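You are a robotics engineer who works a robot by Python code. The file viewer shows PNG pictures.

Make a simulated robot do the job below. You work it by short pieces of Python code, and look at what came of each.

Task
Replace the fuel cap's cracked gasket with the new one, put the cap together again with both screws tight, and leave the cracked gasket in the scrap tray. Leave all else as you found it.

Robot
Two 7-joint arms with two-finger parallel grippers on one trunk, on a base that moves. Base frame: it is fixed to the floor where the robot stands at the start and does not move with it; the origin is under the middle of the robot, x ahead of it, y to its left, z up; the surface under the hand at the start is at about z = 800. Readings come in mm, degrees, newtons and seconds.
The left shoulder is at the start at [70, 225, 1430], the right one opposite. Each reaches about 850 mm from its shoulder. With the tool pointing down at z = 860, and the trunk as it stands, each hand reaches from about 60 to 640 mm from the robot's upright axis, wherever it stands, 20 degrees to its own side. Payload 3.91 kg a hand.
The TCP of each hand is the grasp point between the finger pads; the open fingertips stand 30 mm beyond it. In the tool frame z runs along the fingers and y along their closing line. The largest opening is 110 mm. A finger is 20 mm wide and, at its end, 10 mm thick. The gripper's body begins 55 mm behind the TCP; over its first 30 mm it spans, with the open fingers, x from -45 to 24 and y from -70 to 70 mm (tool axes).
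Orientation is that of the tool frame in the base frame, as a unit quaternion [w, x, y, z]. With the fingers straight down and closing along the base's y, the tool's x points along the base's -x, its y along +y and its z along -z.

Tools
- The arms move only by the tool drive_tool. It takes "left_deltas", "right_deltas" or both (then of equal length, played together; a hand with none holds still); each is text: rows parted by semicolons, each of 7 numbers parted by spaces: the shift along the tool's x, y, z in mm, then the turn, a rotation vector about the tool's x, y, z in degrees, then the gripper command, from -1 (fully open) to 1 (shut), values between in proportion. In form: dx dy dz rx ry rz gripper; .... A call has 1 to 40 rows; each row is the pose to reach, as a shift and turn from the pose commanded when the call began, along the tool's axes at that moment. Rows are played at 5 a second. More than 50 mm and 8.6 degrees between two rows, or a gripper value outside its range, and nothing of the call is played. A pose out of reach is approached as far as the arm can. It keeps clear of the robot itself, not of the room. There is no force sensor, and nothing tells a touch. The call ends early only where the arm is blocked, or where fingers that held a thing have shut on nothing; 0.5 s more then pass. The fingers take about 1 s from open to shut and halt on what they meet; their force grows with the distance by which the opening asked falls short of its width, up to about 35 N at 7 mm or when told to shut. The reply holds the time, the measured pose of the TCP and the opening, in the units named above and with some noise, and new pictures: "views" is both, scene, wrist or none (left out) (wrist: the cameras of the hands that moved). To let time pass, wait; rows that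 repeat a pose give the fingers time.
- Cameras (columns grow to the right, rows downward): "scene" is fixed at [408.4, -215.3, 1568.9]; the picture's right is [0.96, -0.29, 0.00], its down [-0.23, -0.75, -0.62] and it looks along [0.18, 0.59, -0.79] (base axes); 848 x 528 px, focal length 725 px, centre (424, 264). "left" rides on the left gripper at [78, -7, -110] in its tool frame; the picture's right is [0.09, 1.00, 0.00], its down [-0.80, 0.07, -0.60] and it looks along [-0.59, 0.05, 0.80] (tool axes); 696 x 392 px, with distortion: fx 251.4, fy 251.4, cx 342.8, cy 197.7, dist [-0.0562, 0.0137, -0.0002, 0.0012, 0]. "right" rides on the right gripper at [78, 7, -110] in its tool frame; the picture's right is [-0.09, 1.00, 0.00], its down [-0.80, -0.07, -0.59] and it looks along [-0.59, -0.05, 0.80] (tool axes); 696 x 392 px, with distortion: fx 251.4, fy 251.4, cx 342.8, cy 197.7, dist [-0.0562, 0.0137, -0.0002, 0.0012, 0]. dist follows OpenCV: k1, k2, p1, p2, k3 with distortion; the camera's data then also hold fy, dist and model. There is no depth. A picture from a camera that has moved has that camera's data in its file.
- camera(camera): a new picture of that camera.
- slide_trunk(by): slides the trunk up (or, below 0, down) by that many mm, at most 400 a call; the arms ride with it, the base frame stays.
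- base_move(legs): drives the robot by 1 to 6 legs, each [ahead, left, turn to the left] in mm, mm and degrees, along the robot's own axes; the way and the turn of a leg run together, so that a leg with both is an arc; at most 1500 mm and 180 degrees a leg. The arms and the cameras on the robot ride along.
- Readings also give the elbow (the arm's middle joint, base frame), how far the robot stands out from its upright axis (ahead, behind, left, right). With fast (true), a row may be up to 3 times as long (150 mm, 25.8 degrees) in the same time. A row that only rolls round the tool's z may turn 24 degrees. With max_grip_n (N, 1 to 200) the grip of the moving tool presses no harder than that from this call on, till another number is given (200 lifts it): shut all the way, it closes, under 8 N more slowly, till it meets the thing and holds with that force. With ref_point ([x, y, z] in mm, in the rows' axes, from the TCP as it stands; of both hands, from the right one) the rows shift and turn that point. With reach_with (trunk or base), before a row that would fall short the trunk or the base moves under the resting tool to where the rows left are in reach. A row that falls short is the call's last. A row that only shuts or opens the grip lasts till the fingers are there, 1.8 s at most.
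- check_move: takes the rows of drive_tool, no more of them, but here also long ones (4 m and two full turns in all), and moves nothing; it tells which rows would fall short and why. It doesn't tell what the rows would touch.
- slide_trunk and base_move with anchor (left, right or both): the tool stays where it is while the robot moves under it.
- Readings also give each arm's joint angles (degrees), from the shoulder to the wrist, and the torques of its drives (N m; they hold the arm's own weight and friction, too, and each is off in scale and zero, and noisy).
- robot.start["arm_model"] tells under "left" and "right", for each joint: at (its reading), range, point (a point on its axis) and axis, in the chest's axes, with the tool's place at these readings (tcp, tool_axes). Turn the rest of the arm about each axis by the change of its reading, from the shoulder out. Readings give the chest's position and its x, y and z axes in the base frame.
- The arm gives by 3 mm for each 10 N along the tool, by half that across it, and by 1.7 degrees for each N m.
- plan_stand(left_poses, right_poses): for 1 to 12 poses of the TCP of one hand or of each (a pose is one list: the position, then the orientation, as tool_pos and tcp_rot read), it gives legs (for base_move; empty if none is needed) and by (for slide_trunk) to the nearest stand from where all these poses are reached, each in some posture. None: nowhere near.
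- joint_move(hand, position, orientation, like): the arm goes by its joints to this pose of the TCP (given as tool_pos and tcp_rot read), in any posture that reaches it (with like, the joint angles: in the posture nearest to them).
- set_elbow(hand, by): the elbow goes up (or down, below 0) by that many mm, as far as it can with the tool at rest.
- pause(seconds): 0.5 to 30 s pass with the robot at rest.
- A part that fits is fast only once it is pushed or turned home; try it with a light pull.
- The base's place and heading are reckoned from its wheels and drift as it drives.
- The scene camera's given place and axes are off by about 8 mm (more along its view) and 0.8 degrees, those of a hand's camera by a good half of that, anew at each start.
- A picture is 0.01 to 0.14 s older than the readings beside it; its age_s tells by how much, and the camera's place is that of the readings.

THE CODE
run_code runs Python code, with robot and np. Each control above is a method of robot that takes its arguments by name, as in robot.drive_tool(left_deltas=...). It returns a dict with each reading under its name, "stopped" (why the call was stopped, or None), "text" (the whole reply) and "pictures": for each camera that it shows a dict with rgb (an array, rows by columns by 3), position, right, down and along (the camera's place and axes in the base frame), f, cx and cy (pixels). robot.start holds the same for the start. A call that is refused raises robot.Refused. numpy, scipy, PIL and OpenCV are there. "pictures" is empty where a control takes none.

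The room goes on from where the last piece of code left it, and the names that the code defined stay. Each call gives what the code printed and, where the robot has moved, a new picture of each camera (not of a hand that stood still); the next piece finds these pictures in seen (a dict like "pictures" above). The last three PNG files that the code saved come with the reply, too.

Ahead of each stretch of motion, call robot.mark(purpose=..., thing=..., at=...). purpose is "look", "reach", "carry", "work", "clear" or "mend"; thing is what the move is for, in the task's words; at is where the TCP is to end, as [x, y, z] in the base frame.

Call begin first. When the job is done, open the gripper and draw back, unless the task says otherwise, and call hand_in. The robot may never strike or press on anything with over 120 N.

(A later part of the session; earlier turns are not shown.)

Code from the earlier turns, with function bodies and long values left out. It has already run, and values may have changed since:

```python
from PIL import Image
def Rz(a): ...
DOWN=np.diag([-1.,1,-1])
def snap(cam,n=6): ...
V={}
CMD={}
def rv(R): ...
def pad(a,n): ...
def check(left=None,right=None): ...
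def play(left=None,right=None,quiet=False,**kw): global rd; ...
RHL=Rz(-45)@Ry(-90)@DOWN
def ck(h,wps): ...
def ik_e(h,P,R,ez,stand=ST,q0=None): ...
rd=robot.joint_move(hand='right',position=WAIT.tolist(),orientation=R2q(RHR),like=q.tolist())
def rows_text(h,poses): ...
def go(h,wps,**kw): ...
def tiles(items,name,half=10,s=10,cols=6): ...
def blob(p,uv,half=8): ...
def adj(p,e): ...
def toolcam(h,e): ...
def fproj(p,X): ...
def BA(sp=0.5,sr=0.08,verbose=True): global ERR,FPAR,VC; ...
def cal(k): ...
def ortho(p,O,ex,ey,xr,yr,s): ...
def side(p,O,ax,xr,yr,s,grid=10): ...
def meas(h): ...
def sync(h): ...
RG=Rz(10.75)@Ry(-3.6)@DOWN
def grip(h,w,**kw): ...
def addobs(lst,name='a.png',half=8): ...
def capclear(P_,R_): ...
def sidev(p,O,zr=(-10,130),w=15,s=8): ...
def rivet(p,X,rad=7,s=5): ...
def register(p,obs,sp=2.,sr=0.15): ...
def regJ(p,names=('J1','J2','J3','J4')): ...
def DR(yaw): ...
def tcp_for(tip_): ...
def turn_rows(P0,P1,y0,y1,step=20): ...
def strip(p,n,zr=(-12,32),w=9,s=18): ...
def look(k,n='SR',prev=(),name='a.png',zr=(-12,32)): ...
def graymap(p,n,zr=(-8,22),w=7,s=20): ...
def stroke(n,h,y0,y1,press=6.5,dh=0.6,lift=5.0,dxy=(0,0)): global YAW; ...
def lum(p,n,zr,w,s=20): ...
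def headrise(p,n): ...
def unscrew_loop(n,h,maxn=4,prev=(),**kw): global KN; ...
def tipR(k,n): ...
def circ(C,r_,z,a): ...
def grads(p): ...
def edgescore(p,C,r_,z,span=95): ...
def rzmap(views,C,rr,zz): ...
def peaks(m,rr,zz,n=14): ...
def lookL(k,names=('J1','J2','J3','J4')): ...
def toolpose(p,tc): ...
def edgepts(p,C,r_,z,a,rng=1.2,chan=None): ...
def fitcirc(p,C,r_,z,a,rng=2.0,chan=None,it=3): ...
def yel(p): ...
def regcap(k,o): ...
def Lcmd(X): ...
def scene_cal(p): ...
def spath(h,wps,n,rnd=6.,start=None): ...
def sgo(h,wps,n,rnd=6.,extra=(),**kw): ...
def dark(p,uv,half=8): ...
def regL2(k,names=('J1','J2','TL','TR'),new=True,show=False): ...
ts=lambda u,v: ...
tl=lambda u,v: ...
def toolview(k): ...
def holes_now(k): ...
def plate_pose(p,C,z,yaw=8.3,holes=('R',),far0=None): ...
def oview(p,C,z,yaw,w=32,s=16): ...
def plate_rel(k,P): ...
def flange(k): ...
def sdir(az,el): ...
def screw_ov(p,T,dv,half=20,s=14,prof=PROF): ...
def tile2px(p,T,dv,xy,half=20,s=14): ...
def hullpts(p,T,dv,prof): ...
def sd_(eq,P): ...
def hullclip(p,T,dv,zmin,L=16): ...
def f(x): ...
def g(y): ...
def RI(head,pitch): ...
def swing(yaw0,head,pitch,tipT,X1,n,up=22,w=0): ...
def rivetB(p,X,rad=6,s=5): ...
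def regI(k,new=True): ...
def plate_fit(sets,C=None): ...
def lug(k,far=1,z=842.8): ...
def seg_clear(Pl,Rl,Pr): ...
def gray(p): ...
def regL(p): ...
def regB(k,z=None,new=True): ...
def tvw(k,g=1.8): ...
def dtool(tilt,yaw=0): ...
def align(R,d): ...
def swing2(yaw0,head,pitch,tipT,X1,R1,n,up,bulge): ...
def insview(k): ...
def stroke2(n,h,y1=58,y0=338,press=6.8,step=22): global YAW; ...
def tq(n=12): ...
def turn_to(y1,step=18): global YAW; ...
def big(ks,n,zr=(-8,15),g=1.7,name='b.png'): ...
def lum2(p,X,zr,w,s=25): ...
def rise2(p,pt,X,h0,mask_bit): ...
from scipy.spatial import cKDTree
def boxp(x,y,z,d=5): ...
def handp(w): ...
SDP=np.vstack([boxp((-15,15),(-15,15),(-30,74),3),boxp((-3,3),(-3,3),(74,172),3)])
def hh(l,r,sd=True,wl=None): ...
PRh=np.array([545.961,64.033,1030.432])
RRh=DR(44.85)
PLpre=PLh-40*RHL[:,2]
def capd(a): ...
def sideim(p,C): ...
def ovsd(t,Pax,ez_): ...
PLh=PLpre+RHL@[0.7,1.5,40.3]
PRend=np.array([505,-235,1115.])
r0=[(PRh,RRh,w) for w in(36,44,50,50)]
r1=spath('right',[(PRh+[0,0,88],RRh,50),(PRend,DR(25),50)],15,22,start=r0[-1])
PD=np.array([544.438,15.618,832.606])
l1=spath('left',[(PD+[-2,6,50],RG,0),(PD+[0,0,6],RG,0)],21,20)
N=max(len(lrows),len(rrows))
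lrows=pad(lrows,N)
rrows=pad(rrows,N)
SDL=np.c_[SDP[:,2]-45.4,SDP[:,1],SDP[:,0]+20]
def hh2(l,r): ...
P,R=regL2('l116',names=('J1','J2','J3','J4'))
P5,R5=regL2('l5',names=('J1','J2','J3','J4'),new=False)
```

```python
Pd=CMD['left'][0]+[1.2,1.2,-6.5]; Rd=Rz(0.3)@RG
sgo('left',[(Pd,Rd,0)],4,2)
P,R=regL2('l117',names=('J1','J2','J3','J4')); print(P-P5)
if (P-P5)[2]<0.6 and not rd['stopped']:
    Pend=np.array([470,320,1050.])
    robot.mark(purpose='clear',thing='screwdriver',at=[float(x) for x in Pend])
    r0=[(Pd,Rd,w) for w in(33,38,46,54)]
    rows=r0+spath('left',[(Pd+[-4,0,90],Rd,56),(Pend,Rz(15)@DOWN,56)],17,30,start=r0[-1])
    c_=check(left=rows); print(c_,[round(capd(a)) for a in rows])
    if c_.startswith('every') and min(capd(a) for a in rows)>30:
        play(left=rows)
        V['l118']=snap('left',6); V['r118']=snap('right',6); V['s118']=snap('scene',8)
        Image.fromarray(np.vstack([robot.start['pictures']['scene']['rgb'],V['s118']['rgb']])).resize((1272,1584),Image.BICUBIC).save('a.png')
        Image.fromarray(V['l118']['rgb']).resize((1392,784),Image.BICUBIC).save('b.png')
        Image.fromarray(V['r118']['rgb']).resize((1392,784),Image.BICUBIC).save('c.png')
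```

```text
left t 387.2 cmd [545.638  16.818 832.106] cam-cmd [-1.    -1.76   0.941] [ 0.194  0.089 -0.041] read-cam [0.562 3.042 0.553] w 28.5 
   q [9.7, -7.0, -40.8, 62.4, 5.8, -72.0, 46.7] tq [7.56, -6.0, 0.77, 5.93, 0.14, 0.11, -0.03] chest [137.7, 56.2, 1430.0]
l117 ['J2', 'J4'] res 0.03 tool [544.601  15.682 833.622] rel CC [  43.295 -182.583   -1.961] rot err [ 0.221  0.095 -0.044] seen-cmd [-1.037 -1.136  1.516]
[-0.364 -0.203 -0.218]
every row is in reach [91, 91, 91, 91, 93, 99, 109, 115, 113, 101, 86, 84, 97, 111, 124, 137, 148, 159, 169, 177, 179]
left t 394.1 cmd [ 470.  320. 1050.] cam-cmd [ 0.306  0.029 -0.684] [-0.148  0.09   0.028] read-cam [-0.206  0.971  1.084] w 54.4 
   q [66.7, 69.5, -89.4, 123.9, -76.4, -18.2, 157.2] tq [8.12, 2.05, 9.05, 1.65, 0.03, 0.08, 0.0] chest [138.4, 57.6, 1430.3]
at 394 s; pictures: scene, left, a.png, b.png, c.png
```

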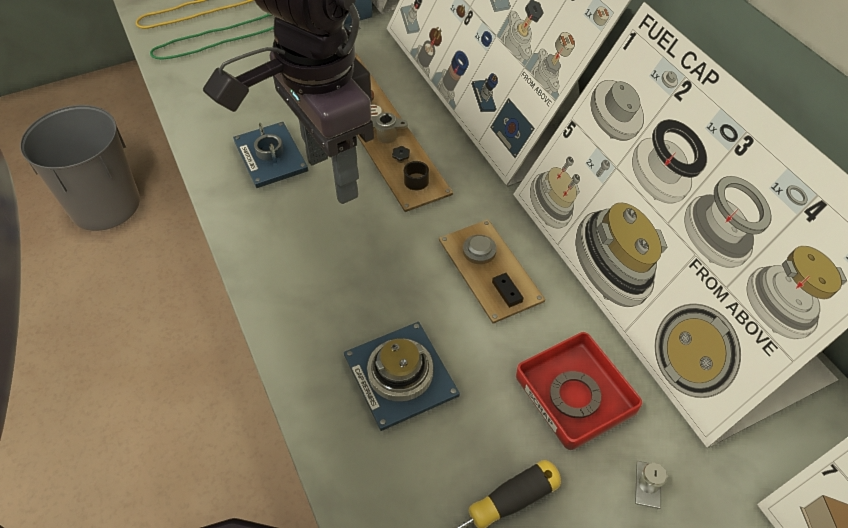

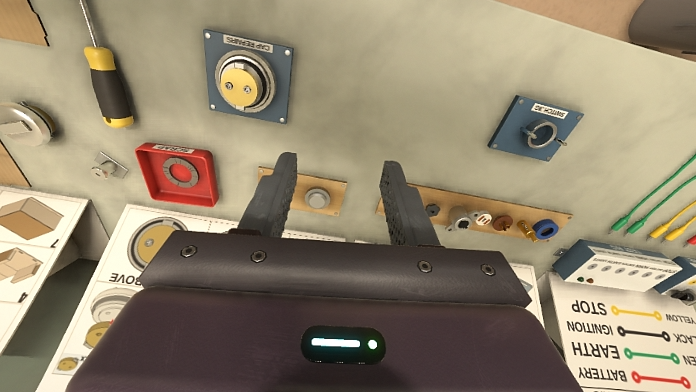

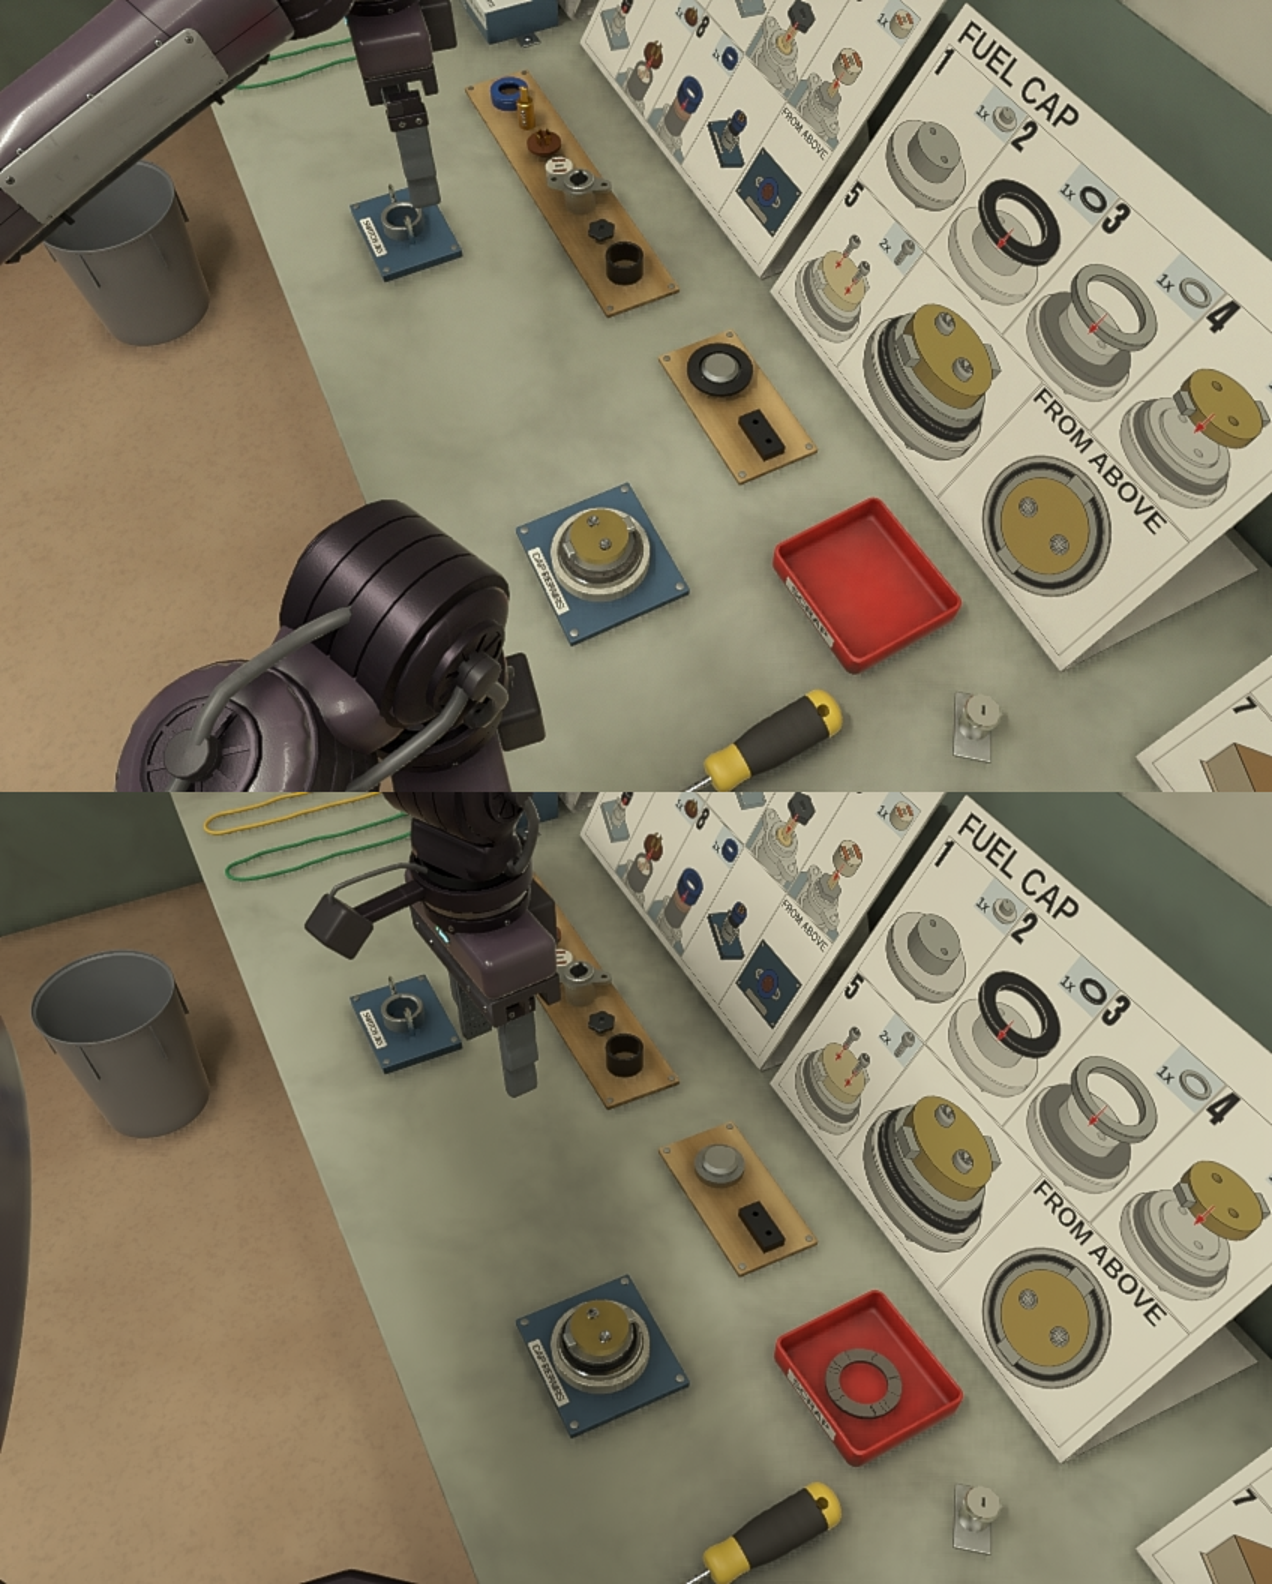

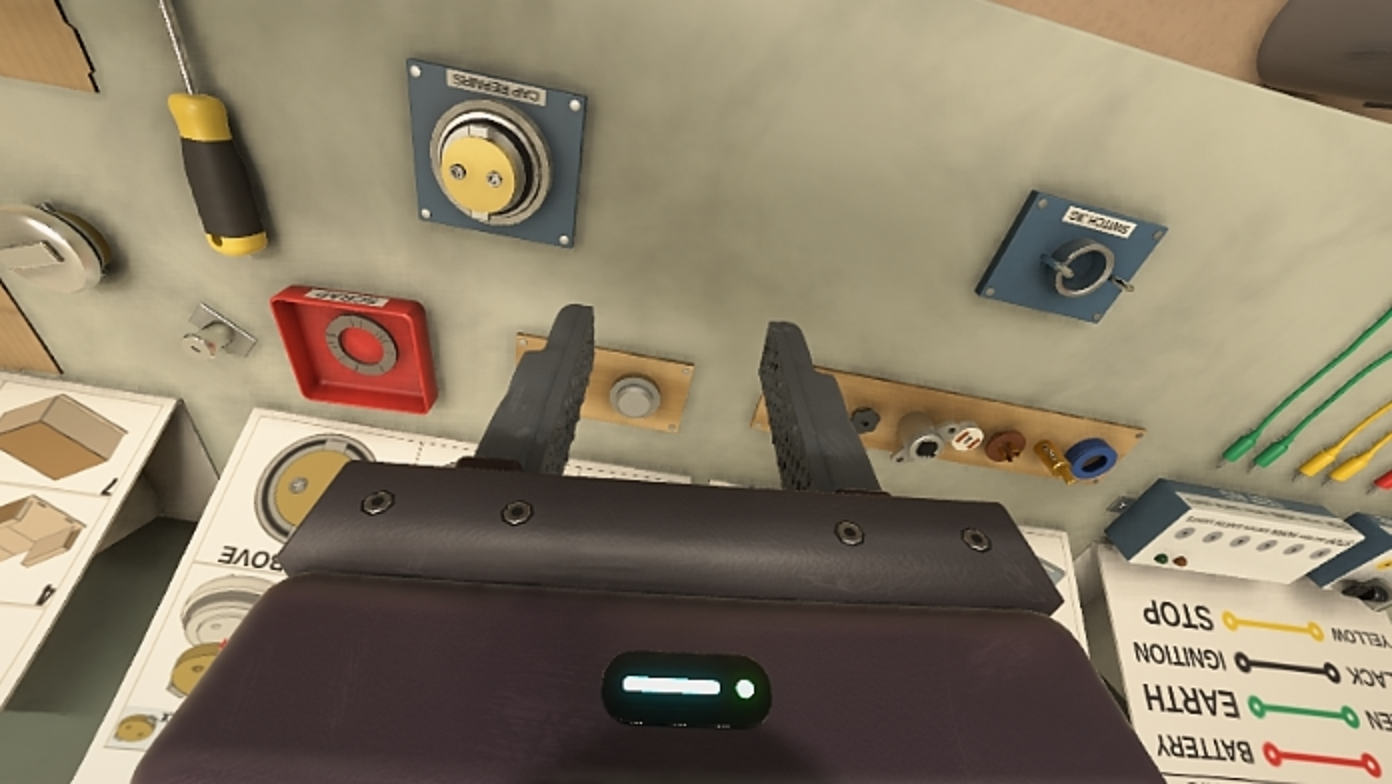

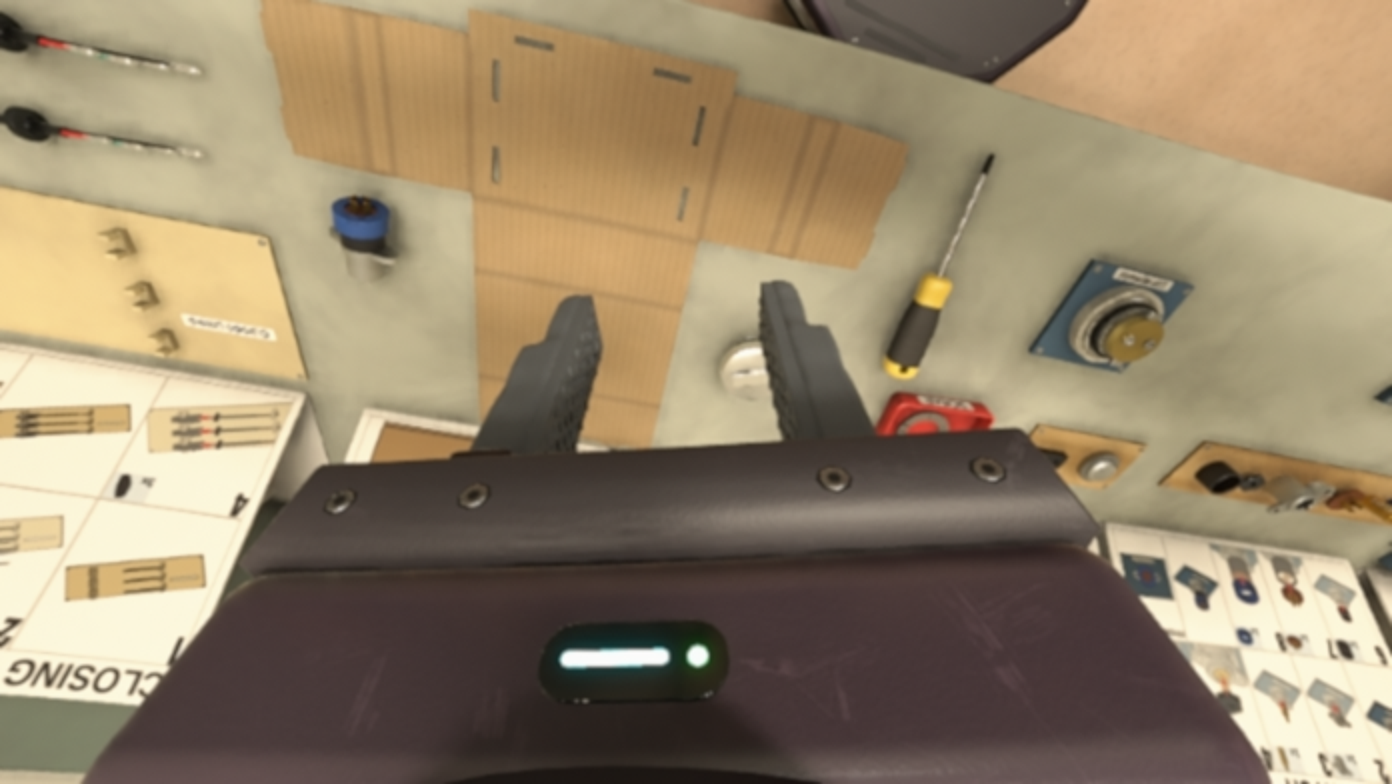

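```python
s0=robot.start['pictures']['scene']['rgb']; s1=V['s118']['rgb']
Image.fromarray(np.hstack([s[315:415,350:450] for s in(s0,s1)])).resize((1400,700),Image.BICUBIC).save('a.png')
g0=s0.mean(2); g1=s1.mean(2); g1=g1*np.median(g0/np.maximum(g1,1))
Image.fromarray(np.clip(np.dstack([g0,g1,g1]),0,255).astype(np.uint8)).resize((1484,924),Image.BICUBIC).save('b.png')
```

```text
at 394 s; pictures: a.png, b.png
```

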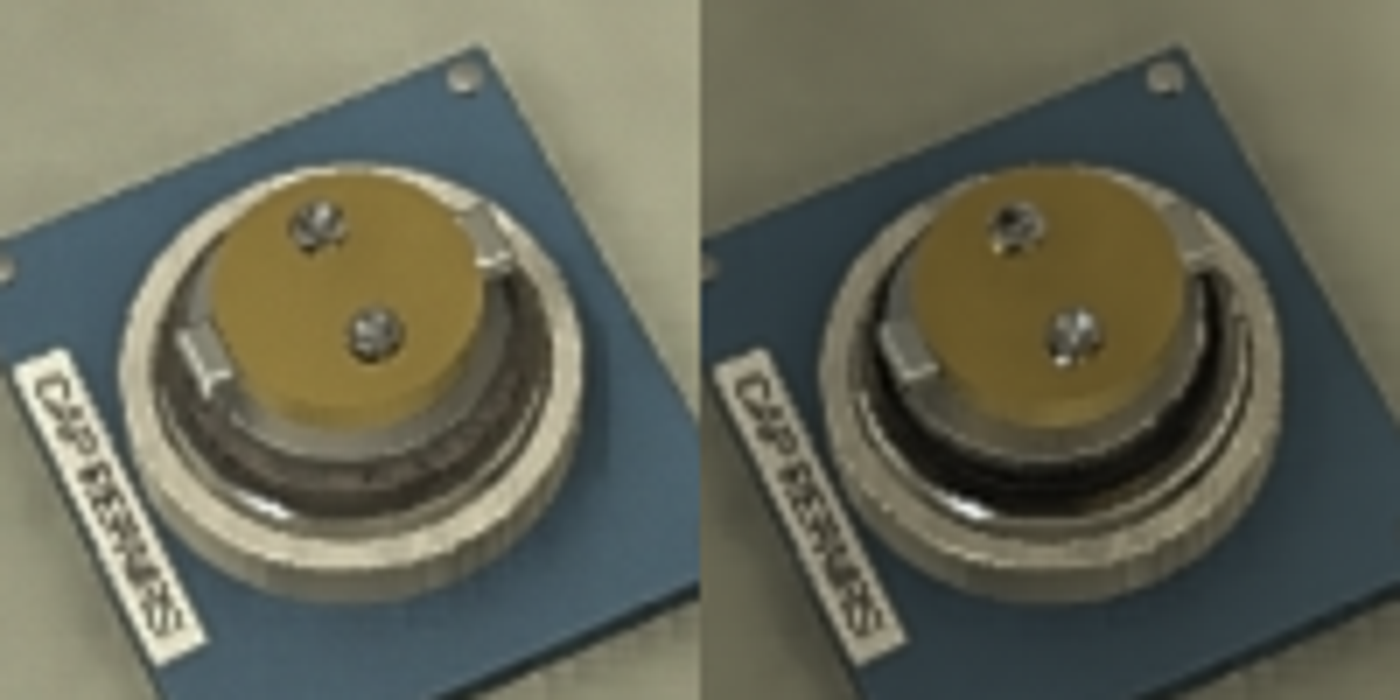

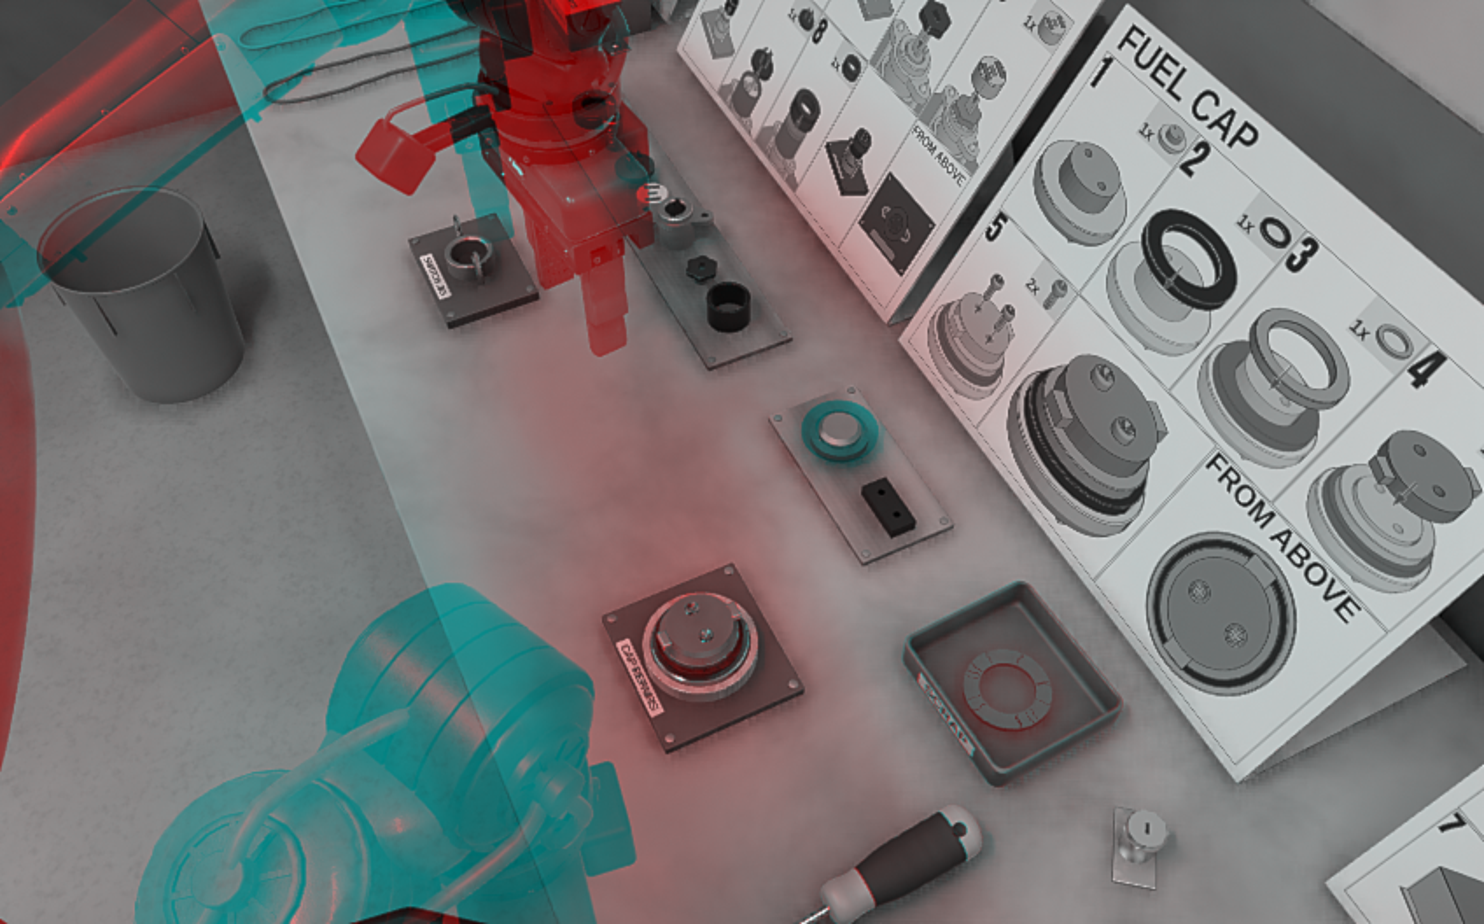

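Request:
hand_in()

```text
Handed in.
```

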